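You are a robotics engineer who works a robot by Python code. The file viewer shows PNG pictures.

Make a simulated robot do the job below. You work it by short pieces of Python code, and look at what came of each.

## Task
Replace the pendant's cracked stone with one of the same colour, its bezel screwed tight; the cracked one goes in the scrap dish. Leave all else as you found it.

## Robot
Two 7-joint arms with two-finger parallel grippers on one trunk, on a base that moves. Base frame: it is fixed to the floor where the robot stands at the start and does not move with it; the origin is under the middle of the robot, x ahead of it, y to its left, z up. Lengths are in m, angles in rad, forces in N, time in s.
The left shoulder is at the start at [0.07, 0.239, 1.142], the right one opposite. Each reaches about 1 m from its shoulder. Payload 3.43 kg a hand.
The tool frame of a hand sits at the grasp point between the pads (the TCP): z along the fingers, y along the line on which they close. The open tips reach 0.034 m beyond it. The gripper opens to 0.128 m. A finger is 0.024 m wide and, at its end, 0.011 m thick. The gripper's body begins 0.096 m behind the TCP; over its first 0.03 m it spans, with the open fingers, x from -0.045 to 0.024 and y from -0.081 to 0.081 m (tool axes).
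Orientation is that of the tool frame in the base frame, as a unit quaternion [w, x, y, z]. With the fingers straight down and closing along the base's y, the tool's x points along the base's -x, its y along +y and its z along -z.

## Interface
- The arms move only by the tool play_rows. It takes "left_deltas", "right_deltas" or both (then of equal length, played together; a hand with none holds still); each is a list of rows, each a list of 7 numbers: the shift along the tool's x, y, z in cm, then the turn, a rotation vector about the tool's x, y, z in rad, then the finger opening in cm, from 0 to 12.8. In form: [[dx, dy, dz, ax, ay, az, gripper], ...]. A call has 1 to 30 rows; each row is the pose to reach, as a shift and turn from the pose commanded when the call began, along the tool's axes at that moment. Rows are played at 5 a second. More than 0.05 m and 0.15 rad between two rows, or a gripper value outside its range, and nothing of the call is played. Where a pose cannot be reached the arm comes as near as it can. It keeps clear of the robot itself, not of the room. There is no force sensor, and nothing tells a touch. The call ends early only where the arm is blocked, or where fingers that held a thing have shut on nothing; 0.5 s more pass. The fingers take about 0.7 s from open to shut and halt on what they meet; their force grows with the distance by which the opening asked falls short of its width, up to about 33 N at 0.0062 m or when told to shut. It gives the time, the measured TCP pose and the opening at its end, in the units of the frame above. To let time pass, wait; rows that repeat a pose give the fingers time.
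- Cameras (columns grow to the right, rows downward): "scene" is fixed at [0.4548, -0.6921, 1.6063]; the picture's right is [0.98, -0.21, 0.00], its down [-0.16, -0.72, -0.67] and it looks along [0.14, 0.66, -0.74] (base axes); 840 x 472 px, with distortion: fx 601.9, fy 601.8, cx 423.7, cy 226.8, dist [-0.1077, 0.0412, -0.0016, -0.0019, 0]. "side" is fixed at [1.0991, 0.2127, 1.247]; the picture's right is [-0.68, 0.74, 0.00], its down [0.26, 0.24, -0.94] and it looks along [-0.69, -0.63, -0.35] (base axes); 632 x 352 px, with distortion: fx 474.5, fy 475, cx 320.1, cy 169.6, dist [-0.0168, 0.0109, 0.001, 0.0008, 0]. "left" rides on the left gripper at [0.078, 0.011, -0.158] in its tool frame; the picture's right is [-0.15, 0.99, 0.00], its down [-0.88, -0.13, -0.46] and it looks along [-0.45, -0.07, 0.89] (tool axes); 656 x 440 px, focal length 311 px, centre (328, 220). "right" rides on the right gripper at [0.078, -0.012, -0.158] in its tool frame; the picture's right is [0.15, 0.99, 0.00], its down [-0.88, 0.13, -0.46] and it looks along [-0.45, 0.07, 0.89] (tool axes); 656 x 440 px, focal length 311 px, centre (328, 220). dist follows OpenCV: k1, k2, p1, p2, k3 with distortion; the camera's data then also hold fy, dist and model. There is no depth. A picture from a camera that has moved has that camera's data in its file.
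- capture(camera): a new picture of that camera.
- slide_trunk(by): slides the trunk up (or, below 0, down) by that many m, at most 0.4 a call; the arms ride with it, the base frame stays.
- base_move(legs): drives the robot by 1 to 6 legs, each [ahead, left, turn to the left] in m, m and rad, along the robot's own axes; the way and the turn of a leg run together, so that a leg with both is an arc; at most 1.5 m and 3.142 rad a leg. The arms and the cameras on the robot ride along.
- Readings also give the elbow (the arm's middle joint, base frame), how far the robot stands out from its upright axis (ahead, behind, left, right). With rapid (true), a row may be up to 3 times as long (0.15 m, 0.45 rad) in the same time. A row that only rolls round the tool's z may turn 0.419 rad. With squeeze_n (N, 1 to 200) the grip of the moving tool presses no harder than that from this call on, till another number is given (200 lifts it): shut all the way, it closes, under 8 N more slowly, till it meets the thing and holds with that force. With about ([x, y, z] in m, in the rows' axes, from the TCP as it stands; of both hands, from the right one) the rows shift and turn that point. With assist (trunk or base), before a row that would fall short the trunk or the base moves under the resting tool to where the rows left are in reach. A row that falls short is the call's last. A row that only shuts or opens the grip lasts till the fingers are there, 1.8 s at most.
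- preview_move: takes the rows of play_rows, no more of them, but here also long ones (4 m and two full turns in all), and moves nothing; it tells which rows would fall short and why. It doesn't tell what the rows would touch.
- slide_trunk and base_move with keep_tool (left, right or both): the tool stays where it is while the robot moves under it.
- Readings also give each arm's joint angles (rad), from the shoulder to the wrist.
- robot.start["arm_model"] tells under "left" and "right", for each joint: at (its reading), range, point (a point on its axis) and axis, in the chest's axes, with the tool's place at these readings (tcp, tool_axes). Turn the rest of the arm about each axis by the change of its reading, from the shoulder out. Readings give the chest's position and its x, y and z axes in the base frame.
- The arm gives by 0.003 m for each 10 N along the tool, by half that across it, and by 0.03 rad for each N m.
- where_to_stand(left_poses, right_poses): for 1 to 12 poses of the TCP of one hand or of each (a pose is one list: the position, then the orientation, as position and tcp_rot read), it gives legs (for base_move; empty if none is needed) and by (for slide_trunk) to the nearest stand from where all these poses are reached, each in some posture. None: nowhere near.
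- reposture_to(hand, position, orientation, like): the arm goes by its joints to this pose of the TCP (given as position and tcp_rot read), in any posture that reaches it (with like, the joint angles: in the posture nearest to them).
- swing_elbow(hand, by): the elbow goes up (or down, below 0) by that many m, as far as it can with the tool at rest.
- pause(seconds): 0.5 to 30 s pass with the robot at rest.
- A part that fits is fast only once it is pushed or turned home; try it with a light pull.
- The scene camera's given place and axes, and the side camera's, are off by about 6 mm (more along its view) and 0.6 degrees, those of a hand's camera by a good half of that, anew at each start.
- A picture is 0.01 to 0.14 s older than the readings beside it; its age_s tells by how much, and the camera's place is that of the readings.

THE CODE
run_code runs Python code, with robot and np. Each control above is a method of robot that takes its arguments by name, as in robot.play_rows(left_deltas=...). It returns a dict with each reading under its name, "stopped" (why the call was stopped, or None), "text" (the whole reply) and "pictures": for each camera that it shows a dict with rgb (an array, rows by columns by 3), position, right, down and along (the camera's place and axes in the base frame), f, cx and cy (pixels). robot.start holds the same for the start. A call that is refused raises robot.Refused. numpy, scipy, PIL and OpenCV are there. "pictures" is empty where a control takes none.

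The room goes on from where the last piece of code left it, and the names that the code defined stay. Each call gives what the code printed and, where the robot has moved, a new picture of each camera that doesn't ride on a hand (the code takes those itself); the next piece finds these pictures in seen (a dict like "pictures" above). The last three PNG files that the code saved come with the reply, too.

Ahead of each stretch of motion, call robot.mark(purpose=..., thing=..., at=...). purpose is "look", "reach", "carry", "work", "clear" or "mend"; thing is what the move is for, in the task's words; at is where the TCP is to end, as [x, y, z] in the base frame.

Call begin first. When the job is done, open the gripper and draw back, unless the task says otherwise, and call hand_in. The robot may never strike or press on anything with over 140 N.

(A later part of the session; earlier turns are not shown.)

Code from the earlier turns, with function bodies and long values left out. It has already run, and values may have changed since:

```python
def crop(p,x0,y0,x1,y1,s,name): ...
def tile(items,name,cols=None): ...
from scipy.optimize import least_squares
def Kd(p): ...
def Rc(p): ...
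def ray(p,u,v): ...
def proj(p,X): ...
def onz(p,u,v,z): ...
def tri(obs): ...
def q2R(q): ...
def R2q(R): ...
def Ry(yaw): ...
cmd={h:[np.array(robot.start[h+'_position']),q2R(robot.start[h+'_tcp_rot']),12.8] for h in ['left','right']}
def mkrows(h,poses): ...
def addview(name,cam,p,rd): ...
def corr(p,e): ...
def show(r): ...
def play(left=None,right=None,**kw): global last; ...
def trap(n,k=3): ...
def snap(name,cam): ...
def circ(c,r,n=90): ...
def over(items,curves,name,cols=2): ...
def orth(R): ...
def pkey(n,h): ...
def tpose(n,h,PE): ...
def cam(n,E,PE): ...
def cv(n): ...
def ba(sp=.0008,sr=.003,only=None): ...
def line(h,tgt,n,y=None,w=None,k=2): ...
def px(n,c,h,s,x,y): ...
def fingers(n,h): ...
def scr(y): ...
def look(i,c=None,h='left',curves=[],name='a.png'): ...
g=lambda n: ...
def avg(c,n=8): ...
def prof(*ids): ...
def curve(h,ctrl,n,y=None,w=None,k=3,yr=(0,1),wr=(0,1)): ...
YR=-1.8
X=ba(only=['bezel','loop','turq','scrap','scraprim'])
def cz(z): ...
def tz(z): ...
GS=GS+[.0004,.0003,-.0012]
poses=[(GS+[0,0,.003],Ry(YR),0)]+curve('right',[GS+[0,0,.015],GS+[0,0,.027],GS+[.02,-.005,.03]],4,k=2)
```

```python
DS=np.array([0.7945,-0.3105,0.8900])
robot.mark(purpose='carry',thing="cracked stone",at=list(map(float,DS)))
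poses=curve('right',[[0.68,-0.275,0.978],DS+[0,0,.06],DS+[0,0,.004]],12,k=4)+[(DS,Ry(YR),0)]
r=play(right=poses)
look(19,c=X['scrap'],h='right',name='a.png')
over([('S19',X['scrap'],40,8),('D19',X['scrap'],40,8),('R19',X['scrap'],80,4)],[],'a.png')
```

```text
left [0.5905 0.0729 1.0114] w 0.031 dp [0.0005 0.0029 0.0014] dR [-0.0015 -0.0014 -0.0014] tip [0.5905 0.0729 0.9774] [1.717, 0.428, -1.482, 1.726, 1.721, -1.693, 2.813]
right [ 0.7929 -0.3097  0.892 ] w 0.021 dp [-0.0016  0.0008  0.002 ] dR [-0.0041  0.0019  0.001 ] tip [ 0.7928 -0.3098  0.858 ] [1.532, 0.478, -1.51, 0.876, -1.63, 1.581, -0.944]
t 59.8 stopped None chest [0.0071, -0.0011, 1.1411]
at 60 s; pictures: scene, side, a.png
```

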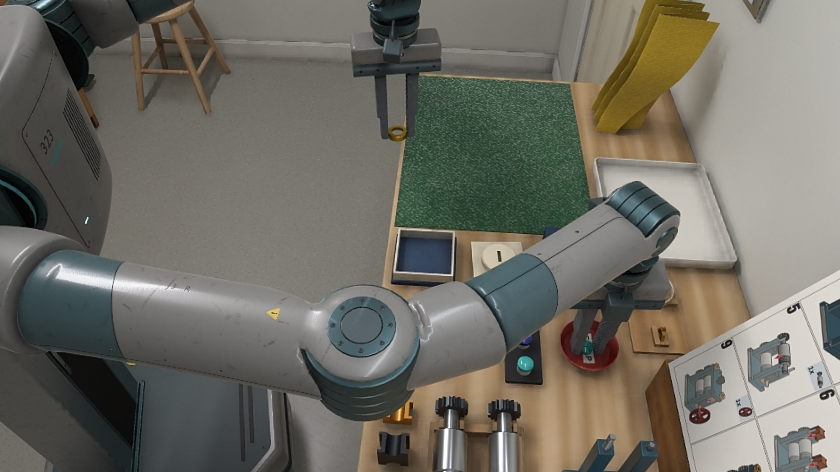

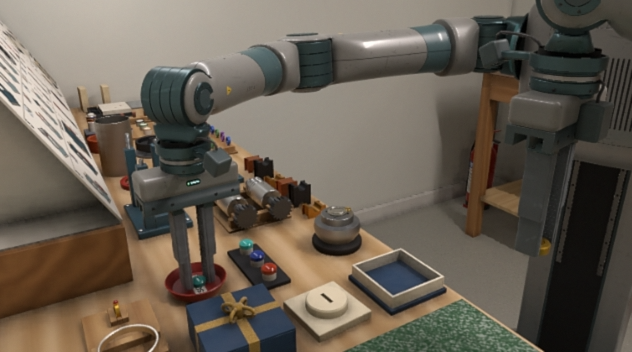

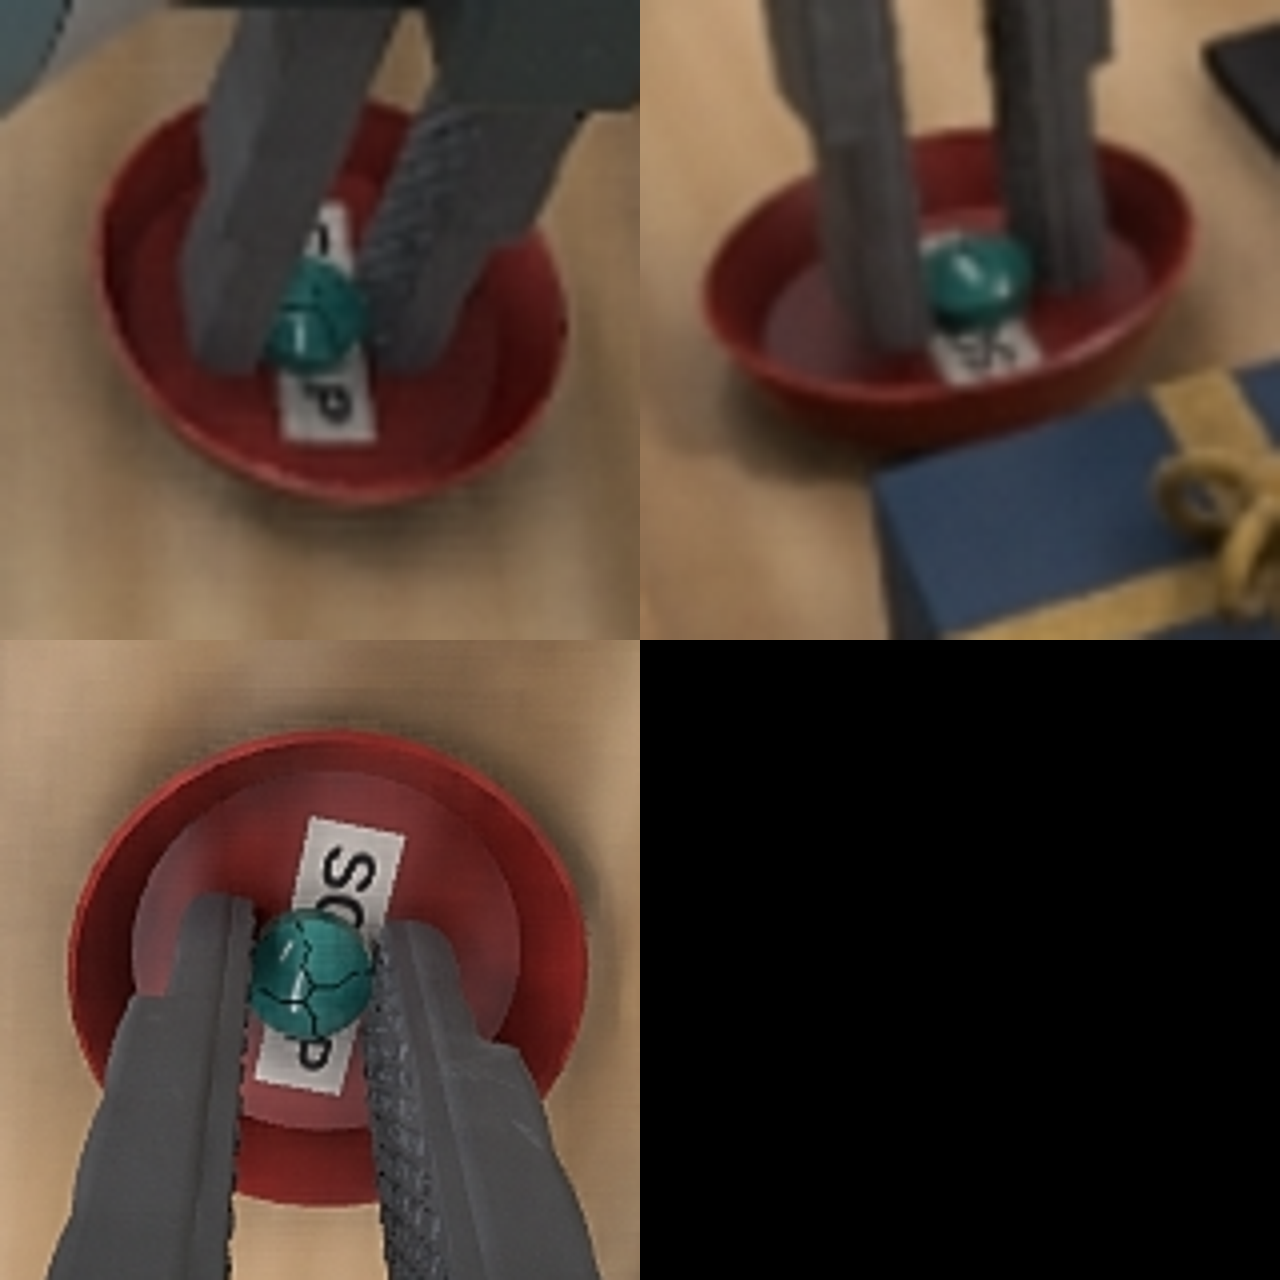

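```python
d=DS-[0,0,.0015]
robot.mark(purpose='carry',thing="cracked stone",at=list(map(float,d)))
r=play(right=[(d,Ry(YR),0),(d,Ry(YR),3.2)])
T=X['turq']
GT=np.array([T[0]+.0014,T[1]-.0003,0.9040])
robot.mark(purpose='reach',thing="turquoise stone",at=list(map(float,GT+[0,0,.012])))
r=play(right=curve('right',[d+[0,0,.05],GT+[0,0,.04],GT+[0,0,.012]],9))
look(20,c=T,h='right',name='a.png')
over([('S20',T,20,16),('D20',T,20,16),('R20',T,40,8)],[circ(tz(.8747),.011,40),circ(tz(.8697),.011,40),fingers('R20','right')],'a.png')
crop(g('R20'),0,0,656,440,2,'b.png')
```

```text
left [0.5906 0.0728 1.0113] w 0.031 dp [0.0006 0.0028 0.0013] dR [-0.0015 -0.0014 -0.0014] tip [0.5906 0.0728 0.9773] [1.717, 0.428, -1.482, 1.726, 1.721, -1.693, 2.813]
right [ 0.7935 -0.3091  0.8887] w 0.0319 dp [-0.001   0.0014  0.0002] dR [-0.0041  0.0019  0.001 ] tip [ 0.7934 -0.3092  0.8547] [1.531, 0.476, -1.51, 0.873, -1.63, 1.58, -0.946]
t 60.4 stopped None chest [0.0072, -0.0011, 1.1411]
left [0.5906 0.0725 1.0113] w 0.031 dp [0.0006 0.0025 0.0013] dR [ 0.      0.     -0.0014] tip [0.5906 0.0725 0.9773] [1.716, 0.428, -1.482, 1.724, 1.721, -1.693, 2.813]
right [ 0.6912 -0.3233  0.916 ] w 0.0319 dp [-0.0018  0.0007  0.    ] dR [-0.0025  0.0031  0.001 ] tip [ 0.6911 -0.3234  0.882 ] [1.545, 0.752, -1.487, 1.438, -1.604, 1.635, -0.654]
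t 62.7 stopped None chest [0.0068, -0.0014, 1.1411]
at 63 s; pictures: scene, side, a.png, b.png
```

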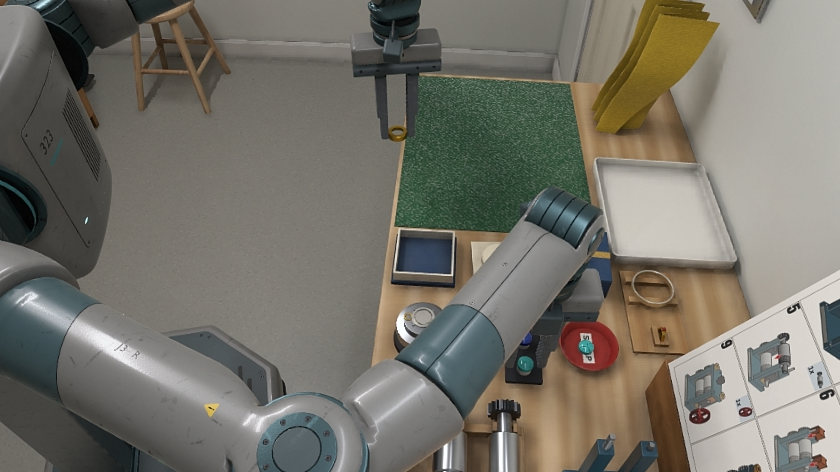

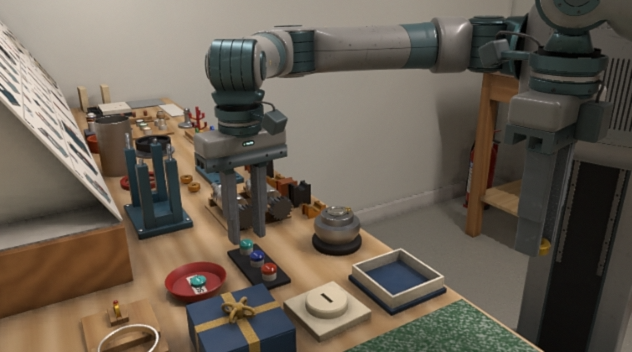

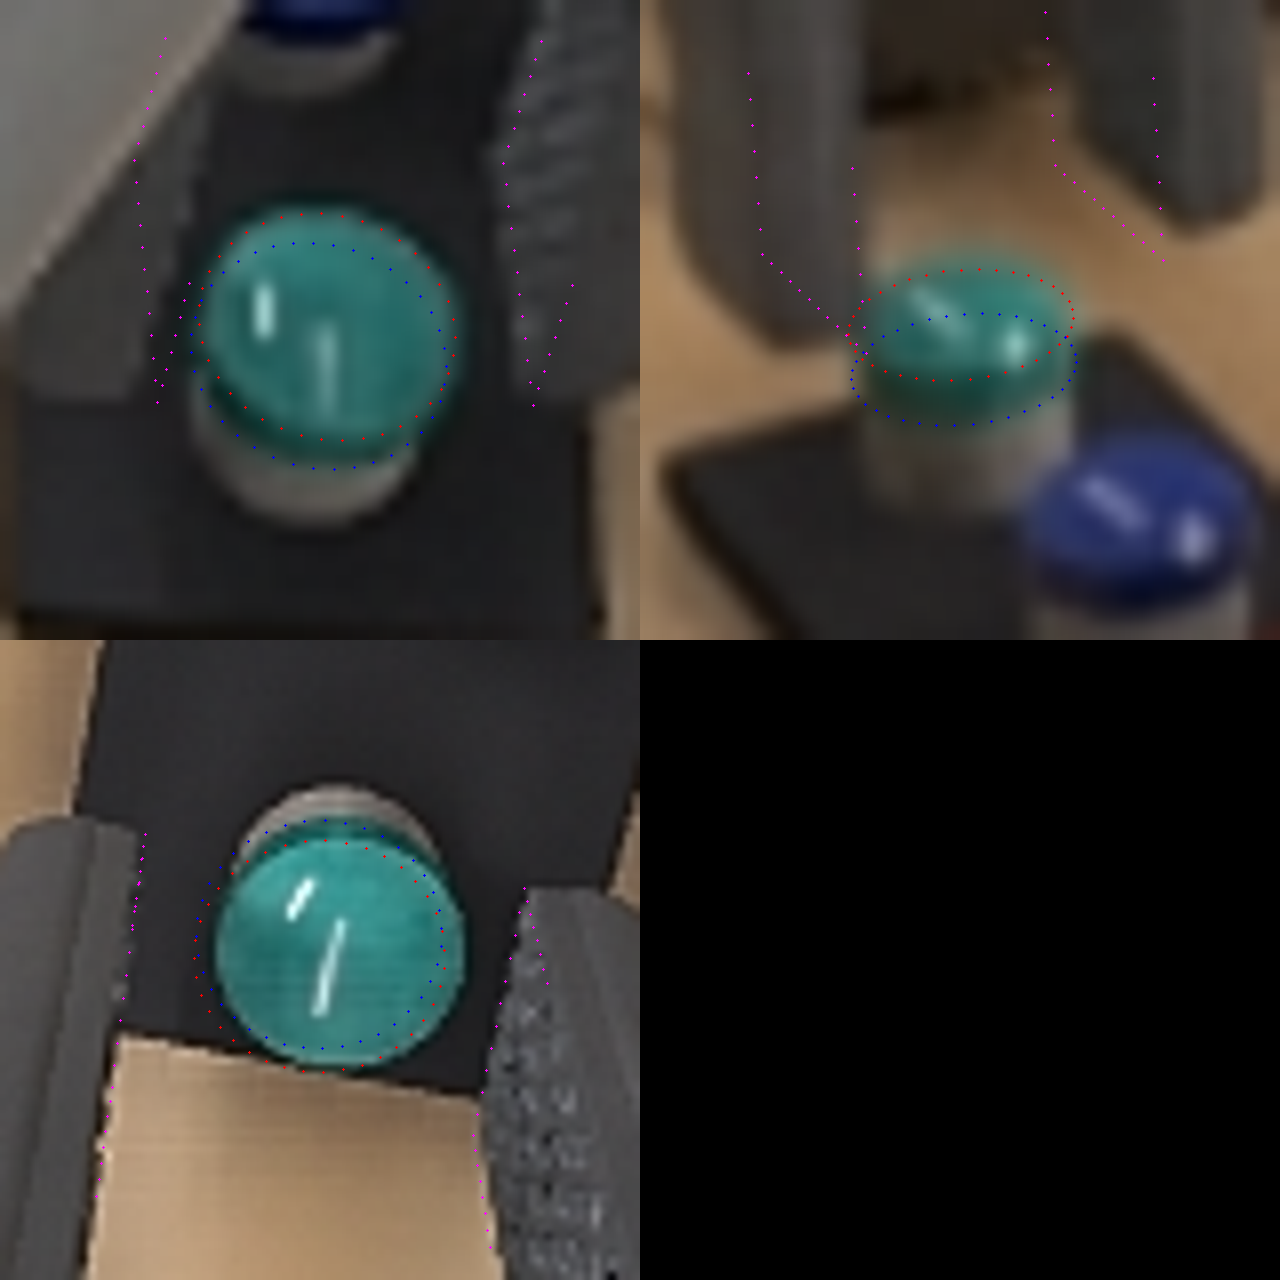

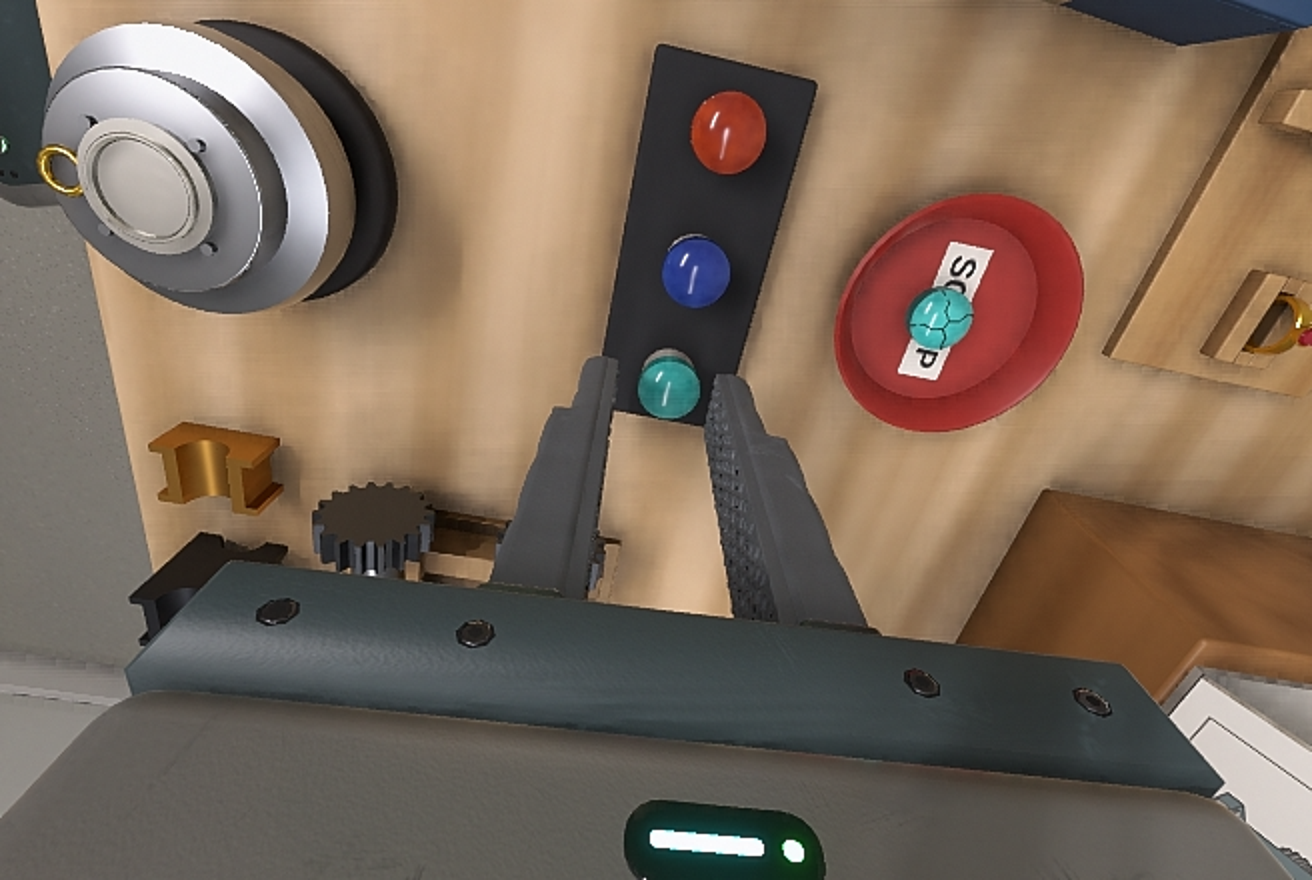

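```python
GT=cmd['right'][0]+[.0019,-.0001,-.0118]
robot.mark(purpose='reach',thing="turquoise stone",at=list(map(float,GT)))
r=play(right=line('right',GT,3))
look(21,c=T,h='right',name='a.png')
over([('S21',T,20,16),('D21',T,20,16),('R21',T,40,8)],[circ(tz(.8747),.011,40),circ(tz(.8697),.011,40),fingers('R21','right')],'a.png')
tile([(g('R17'),332,198,30,10),(g('R21'),332,198,30,10)],'b.png')
```

```text
left [0.5905 0.0724 1.0114] w 0.031 dp [0.0005 0.0024 0.0014] dR [-0.0001 -0.0028 -0.0014] tip [0.5906 0.0724 0.9774] [1.716, 0.428, -1.482, 1.724, 1.721, -1.693, 2.813]
right [ 0.6924 -0.3234  0.905 ] w 0.0319 dp [-0.0025  0.0007  0.0008] dR [-0.0025  0.0031  0.001 ] tip [ 0.6923 -0.3235  0.871 ] [1.527, 0.747, -1.491, 1.428, -1.613, 1.618, -0.663]
t 63.7 stopped None chest [0.0068, -0.0015, 1.1411]
at 64 s; pictures: scene, side, a.png, b.png
```

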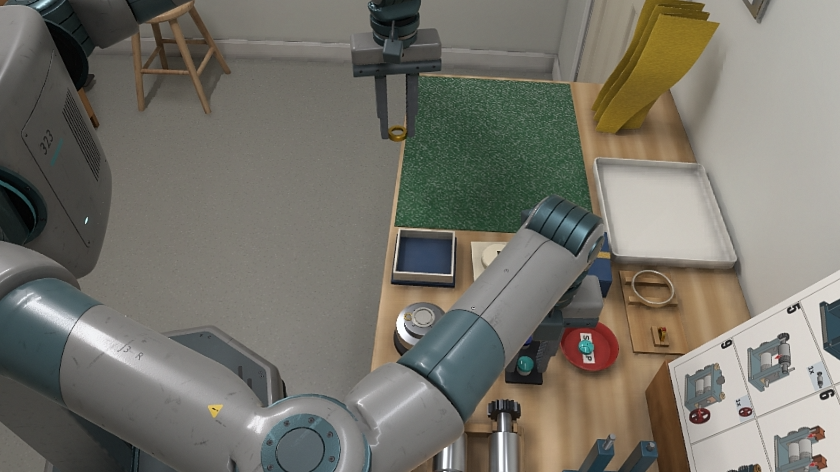

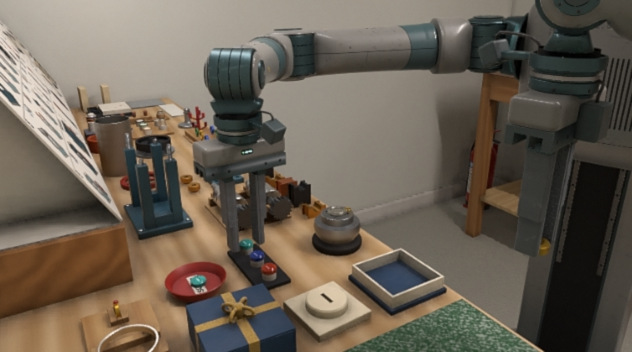

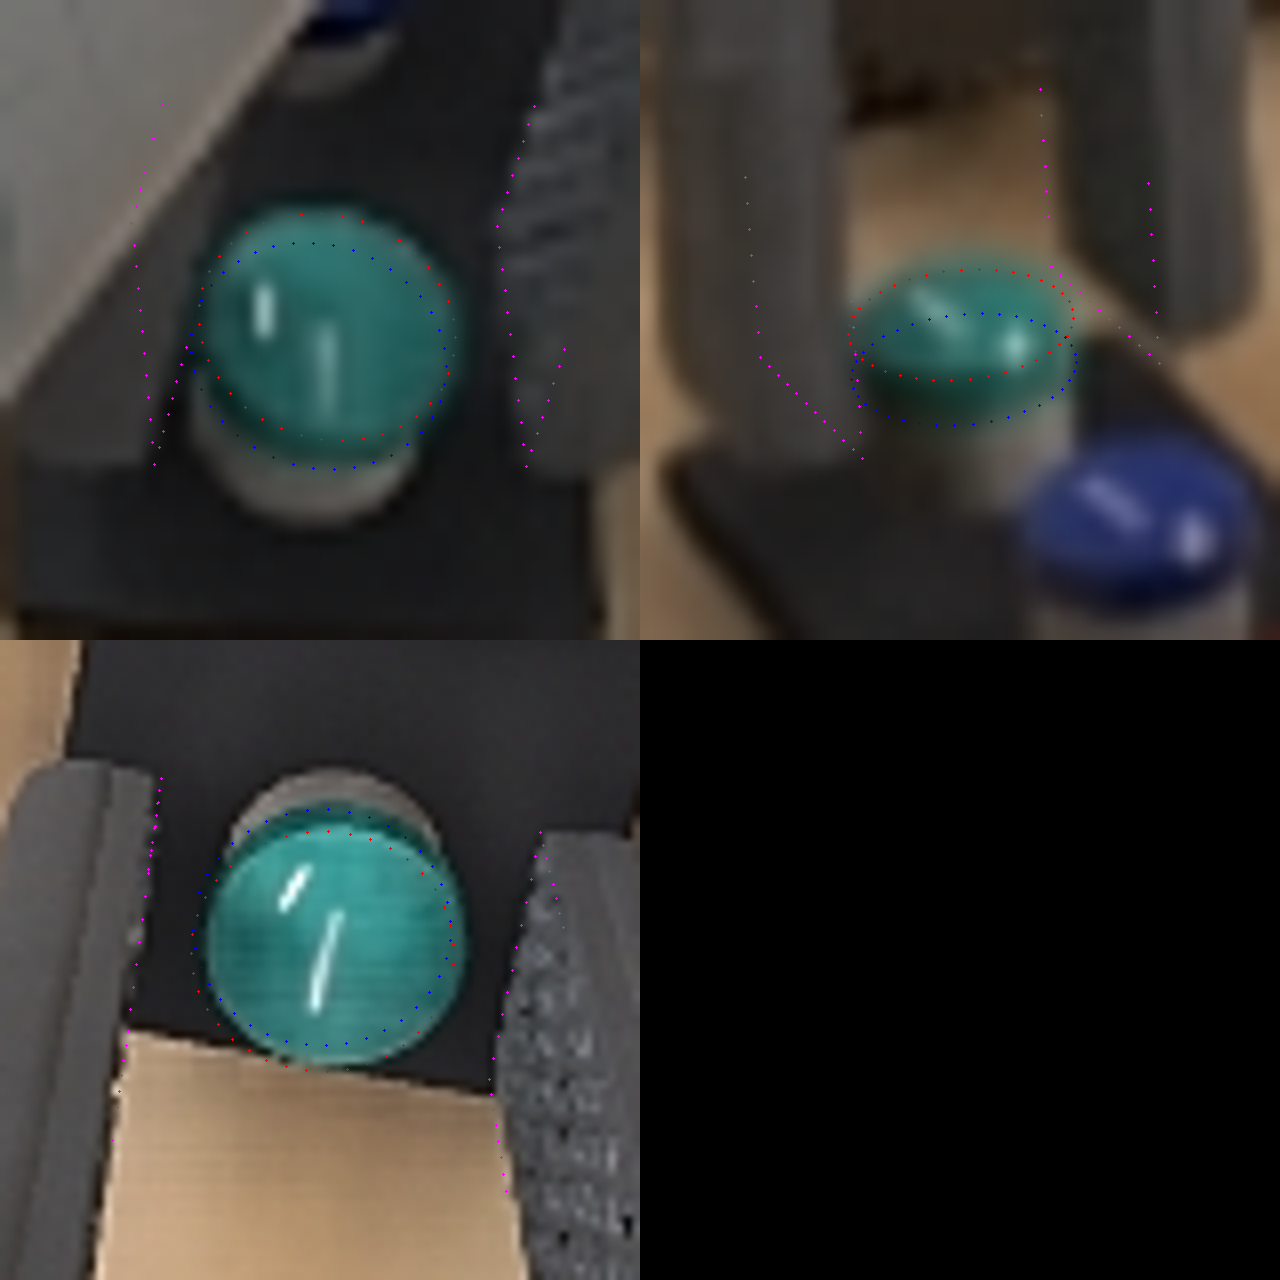

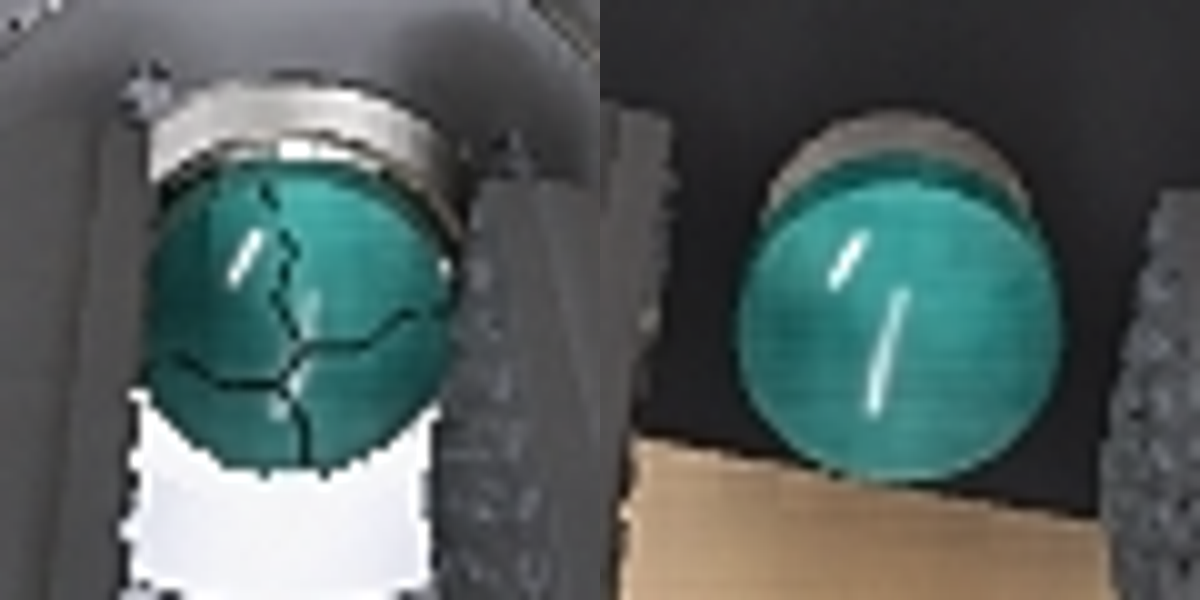

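```python
r=play(right=[(GT,Ry(YR),0)],squeeze_n=10)
snap('R22','right')
if 0.019<r['right_width']<0.023:
    HS=GS+[0,.0003,.006]
    robot.mark(purpose='carry',thing="turquoise stone",at=list(map(float,HS)))
    poses=[(GT+[0,0,.004],Ry(YR),0)]+curve('right',[GT+[0,0,.075],HS+[0,0,.04],HS+[0,0,.003]],11,k=3)+[(HS,Ry(YR),0)]
    r=play(right=poses)
    look(23,h='right')
    over([('D17',cz(.915),20,16),('D23',cz(.915),20,16)],[circ(cz(.918),.011,40),fingers('R23','right')],'a.png')
    tile([(g('R17'),332,190,40,8),(g('R23'),332,190,40,8),(g('R18'),332,190,40,8),(g('R22'),332,190,40,8)],'b.png',2)
```

```text
left [0.5906 0.0725 1.0114] w 0.031 dp [0.0006 0.0025 0.0014] dR [-0.0015 -0.0014 -0.0014] tip [0.5906 0.0725 0.9774] [1.716, 0.428, -1.482, 1.724, 1.721, -1.693, 2.813]
right [ 0.692  -0.3232  0.9049] w 0.0209 dp [-0.0029  0.0009  0.0007] dR [-0.0041  0.0019 -0.0018] tip [ 0.6919 -0.3233  0.8709] [1.527, 0.75, -1.491, 1.433, -1.616, 1.616, -0.661]
t 65.0 stopped None chest [0.0068, -0.0014, 1.1411]
left [0.5905 0.0726 1.0114] w 0.031 dp [0.0005 0.0026 0.0014] dR [-0.0029 -0.0027 -0.0014] tip [0.5906 0.0725 0.9774] [1.717, 0.426, -1.482, 1.723, 1.723, -1.695, 2.812]
right [ 0.5654 -0.2422  0.9532] w 0.0209 dp [-0.0013  0.0012  0.0002] dR [-0.0041  0.0019 -0.0018] tip [ 0.5653 -0.2423  0.9192] [1.597, 0.815, -1.463, 1.939, -1.515, 1.684, -0.213]
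t 68.1 stopped None chest [0.0055, -0.0004, 1.1409]
at 68 s; pictures: scene, side, a.png, b.png
```

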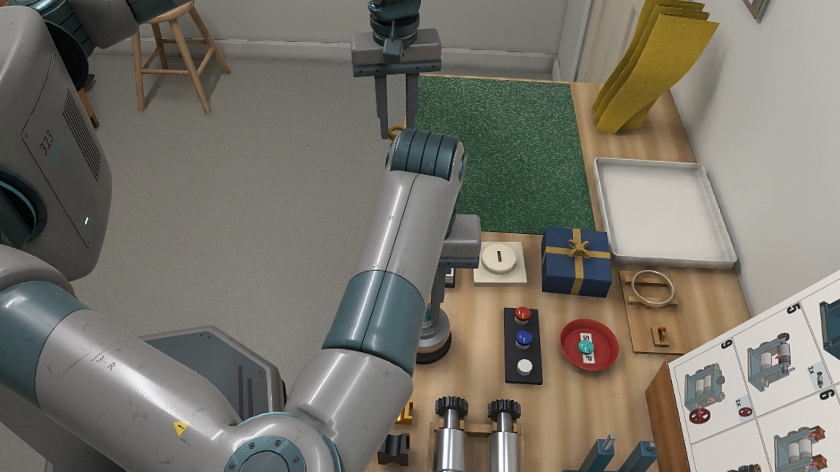

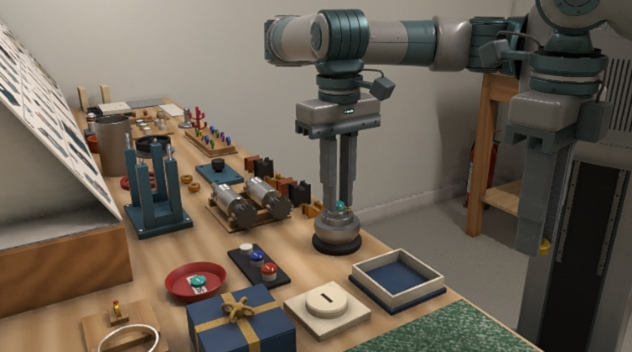

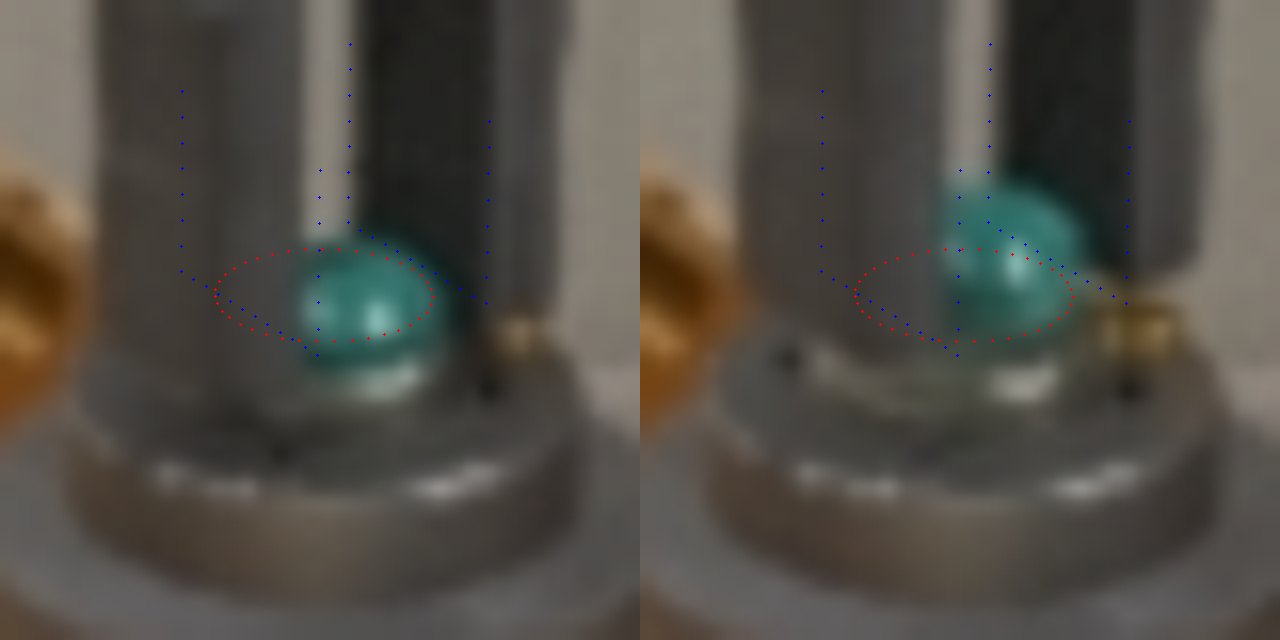

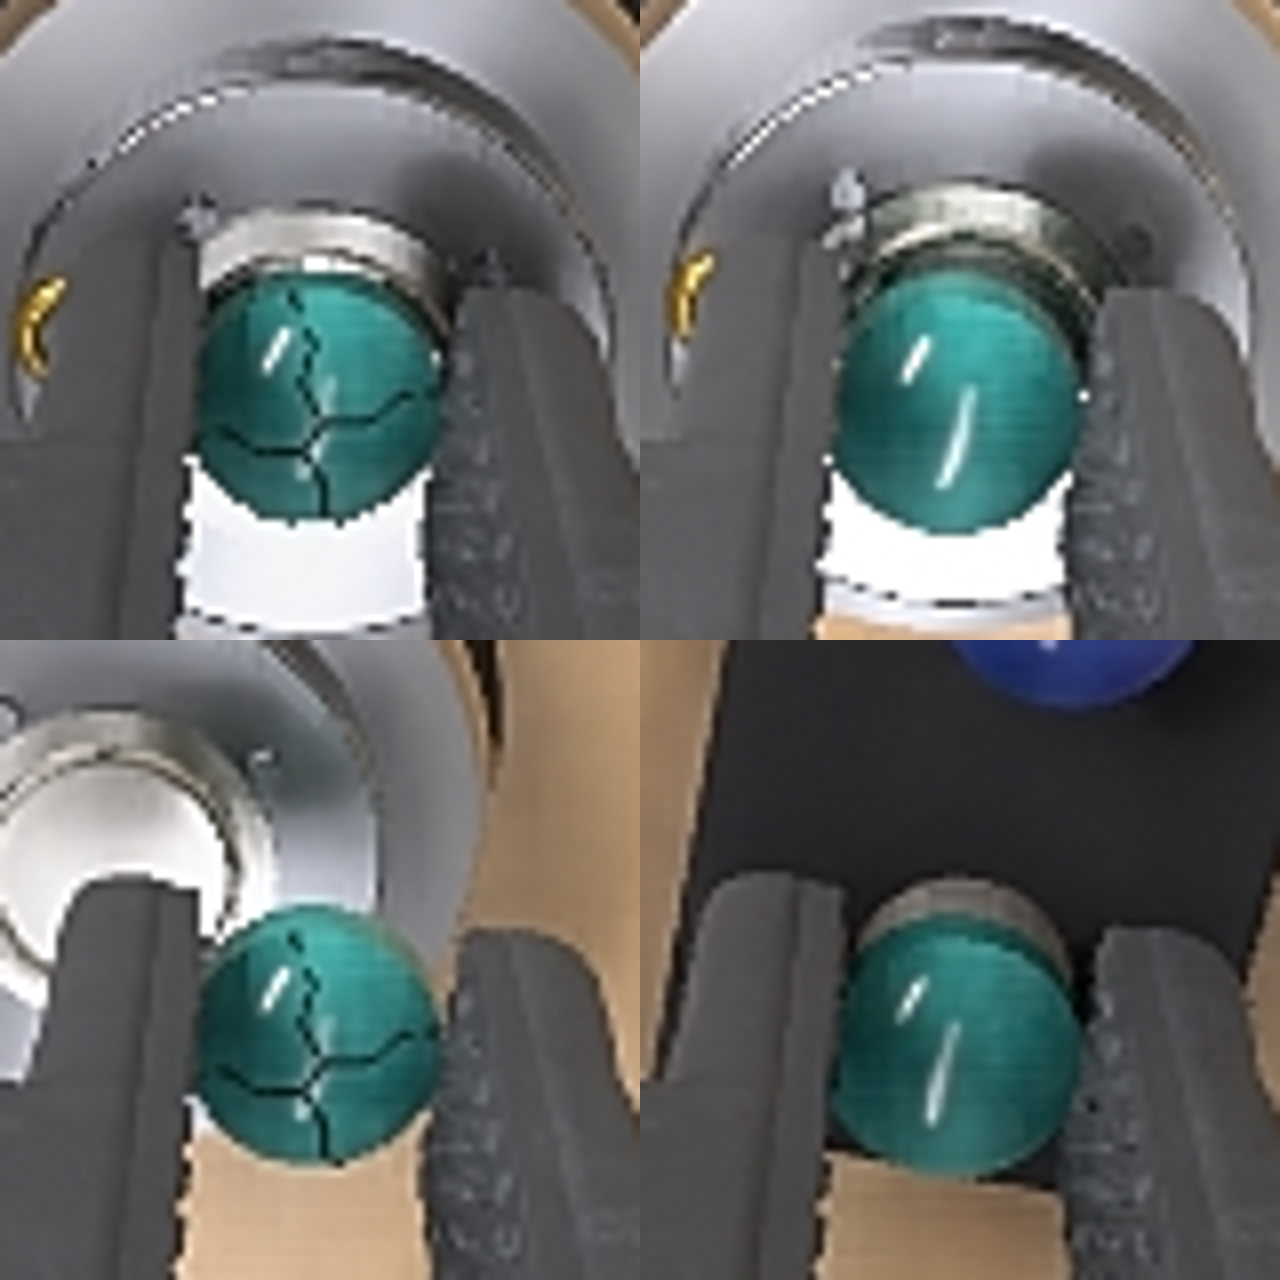

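```python
from scipy import ndimage as ndi
def gray(n): return g(n)['rgb'].astype(float).mean(2)
def reg(a,b,box,init,mask=None,scale=False,sig=.8):
    A=ndi.gaussian_filter(a,sig);Bm=ndi.gaussian_filter(b,sig)
    yy,xx=np.mgrid[box[1]:box[3],box[0]:box[2]]; m=np.ones(xx.shape,bool) if mask is None else mask(xx,yy)
    xx=xx[m];yy=yy[m];va=A[yy,xx];cx=(box[0]+box[2])/2;cy=(box[1]+box[3])/2
    def f(p):
        s=p[4] if scale else 0
        return ndi.map_coordinates(Bm,[yy+p[1]+s*(yy-cy),xx+p[0]+s*(xx-cx)],order=3)*p[2]+p[3]-va
    s=least_squares(f,[*init,1,0,0],loss='soft_l1',f_scale=4,diff_step=None); return s.x
print('side body',reg(gray('D17'),gray('D23'),(312,103,380,132),(0,-3)))
print('side fingers',reg(gray('D17'),gray('D23'),(314,145,362,195),(0,-3)))
print('scene body',reg(gray('S17'),gray('S23'),(452,220,478,268),(0,-2.5)))
def teal(n): a=g(n)['rgb'].astype(float); return (a[...,1]-a[...,0])
print('side stone',reg(teal('D17'),teal('D23'),(331,200,350,217),(0,-3)))
print('hand stone',reg(teal('R18'),teal('R23'),(310,178,354,222),(0,1)))
print('hand vise',reg(gray('R17'),gray('R23'),(282,145,382,245),(0,-3),mask=lambda x,y:(y<176)|((abs(x-330)<12)&(y>222)),scale=True))
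for n,pt in [('D17',GS+[0,0,.11]),('S17',GS+[.06,0,.11]),('R17',cz(.908))]:
    c=cv(n); print(n,[np.round(proj(c,pt+e*.001)[0]-proj(c,pt)[0],3) for e in np.eye(3)],proj(c,pt))
```

```text
side body [ 0.4868 -3.6299  1.0038 -0.3491  0.    ]
side fingers [ 0.2484 -3.2681  0.9889  0.9886  0.    ]
scene body [-0.5942 -2.6524  1.0003  0.1232  0.    ]
side stone [ 0.0752 -3.411   0.898  -0.1682  0.    ]
hand stone [ 0.0343  1.3404  0.9172 -4.1365  0.    ]
hand vise [ 0.893  -3.4534  0.8681 -3.2288 -0.0215]
D17 [array([-0.431,  0.129]), array([0.503, 0.115]), array([ 0.006, -0.642])] [[337.3962 124.15  ]]
S17 [array([ 0.8 , -0.13]), array([-0.224, -0.615]), array([ 0.062, -0.544])] [[474.3287 240.6234]]
R17 [array([ 1.429, -0.107]), array([-0.111, -1.32 ]), array([0.01 , 0.568])] [[330.335  196.6743]]
at 68 s; pictures: none, as the robot has not moved
```

```python
PS=cmd['right'][0]+[.0006,.0009,0]; PS[2]=0.9468
robot.mark(purpose='carry',thing="turquoise stone",at=list(map(float,PS)))
r=play(right=[(PS+[0,0,z],Ry(YR),0) for z in (.0045,.0025,.001,0)])
look(24,h='right')
over([('D17',cz(.915),20,16),('D24',cz(.915),20,16),('S17',cz(.915),20,16),('S24',cz(.915),20,16)],[circ(cz(.918),.011,40)],'a.png')
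tile([(g('R17'),332,190,40,8),(g('R24'),332,190,40,8)],'b.png',2)
def cmp(i):
    print('side fingers',reg(gray('D17'),gray('D%d'%i),(314,145,362,195),(0,0)))
    print('side body',reg(gray('D17'),gray('D%d'%i),(312,103,380,132),(0,0)))
    print('side stone',reg(teal('D17'),teal('D%d'%i),(331,200,350,217),(0,0)))
    print('hand stone',reg(teal('R17'),teal('R%d'%i),(310,178,354,222),(0,1)))
    print('hand vise',reg(gray('R17'),gray('R%d'%i),(282,145,382,245),(0,0),mask=lambda x,y:(y<176)|((abs(x-330)<12)&(y>222)),scale=True))
cmp(24)
```

```text
left [0.5905 0.0726 1.0115] w 0.031 dp [0.0005 0.0026 0.0015] dR [-0.0029 -0.0027 -0.0014] tip [0.5906 0.0725 0.9775] [1.717, 0.426, -1.482, 1.723, 1.723, -1.695, 2.812]
right [ 0.5658 -0.2419  0.9484] w 0.0209 dp [-0.0015  0.0006  0.0016] dR [-0.0041  0.0019 -0.0018] tip [ 0.5657 -0.242   0.9144] [1.588, 0.813, -1.466, 1.939, -1.522, 1.679, -0.213]
t 69.0 stopped None chest [0.0055, -0.0004, 1.1409]
side fingers [ 0.4277 -0.1593  0.9872  1.2034  0.    ]
side body [ 0.5473 -0.3307  1.008  -0.5072  0.    ]
side stone [ 0.4144 -0.423   0.9893  0.0272  0.    ]
hand stone [-0.0155  1.0516  0.9017 -0.1099  0.    ]
hand vise [ 0.2633  0.4241  0.9184 -0.7691 -0.0048]
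at 69 s; pictures: scene, side, a.png, b.png
```

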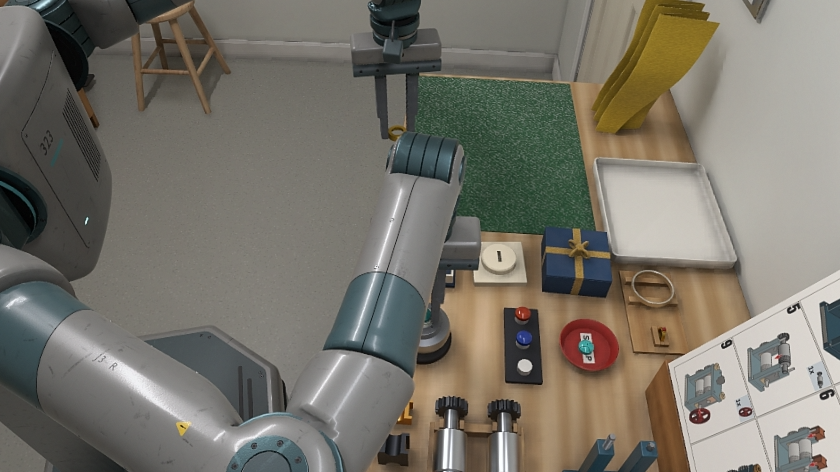

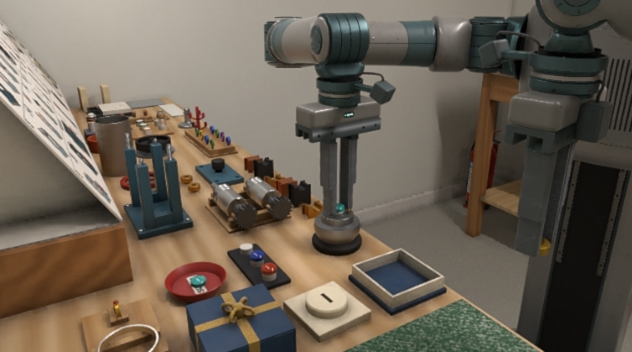

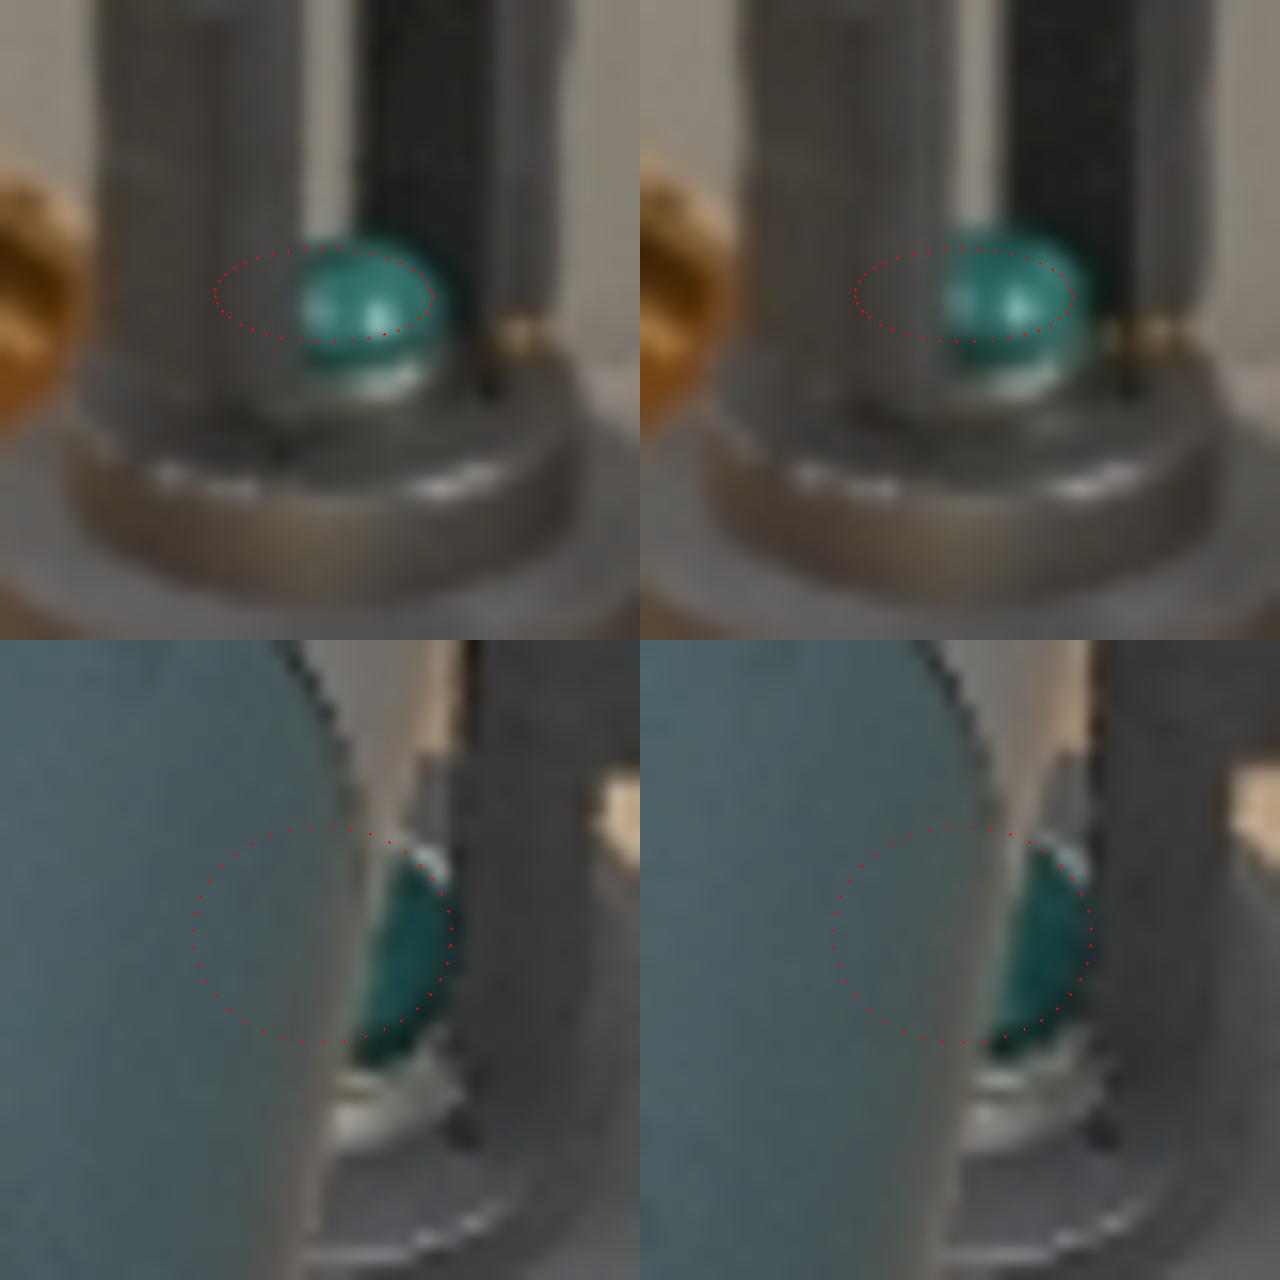

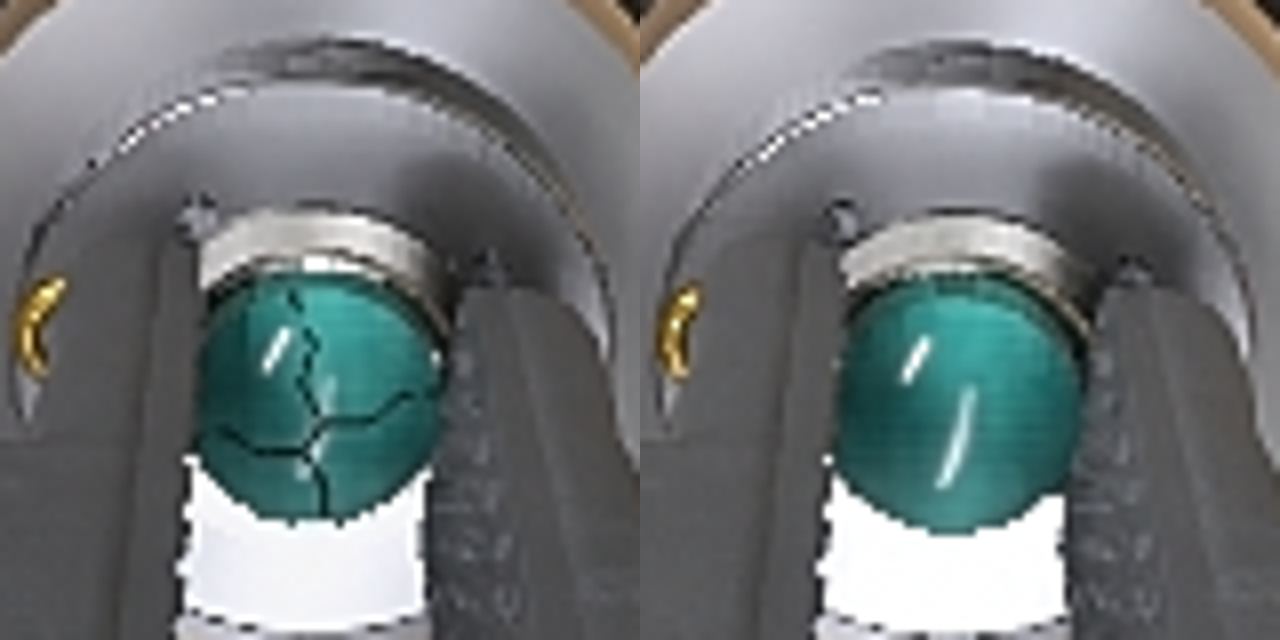

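```python
PS=PS+[.0002,0,-.0004]
robot.mark(purpose='carry',thing="turquoise stone",at=list(map(float,PS)))
r=play(right=[(PS,Ry(YR),0),(PS,Ry(YR),3.4)])
look(25,h='right')
over([('D16',cz(.915),20,16),('D25',cz(.915),20,16),('S16',cz(.915),20,16),('S25',cz(.915),20,16)],[circ(cz(.918),.011,40)],'a.png')
tile([(g('R16'),332,195,32,10),(g('R25'),332,195,32,10)],'b.png',2)
print('side stone',reg(teal('D16'),teal('D25'),(333,200,350,217),(0,0)))
```

```text
left [0.5916 0.0725 1.0106] w 0.031 dp [0.0016 0.0025 0.0006] dR [-0.0015 -0.0014  0.0015] tip [0.5916 0.0725 0.9766] [1.717, 0.426, -1.482, 1.723, 1.723, -1.695, 2.812]
right [ 0.5676 -0.241   0.9466] w 0.0336 dp [0.0001 0.0015 0.0002] dR [-0.0041  0.0019 -0.0018] tip [ 0.5675 -0.2411  0.9126] [1.585, 0.812, -1.468, 1.937, -1.525, 1.676, -0.213]
t 69.6 stopped None chest [0.0056, -0.0004, 1.1408]
side stone [ 0.0509 -0.2949  1.0055 -0.7577  0.    ]
at 70 s; pictures: scene, side, a.png, b.png
```

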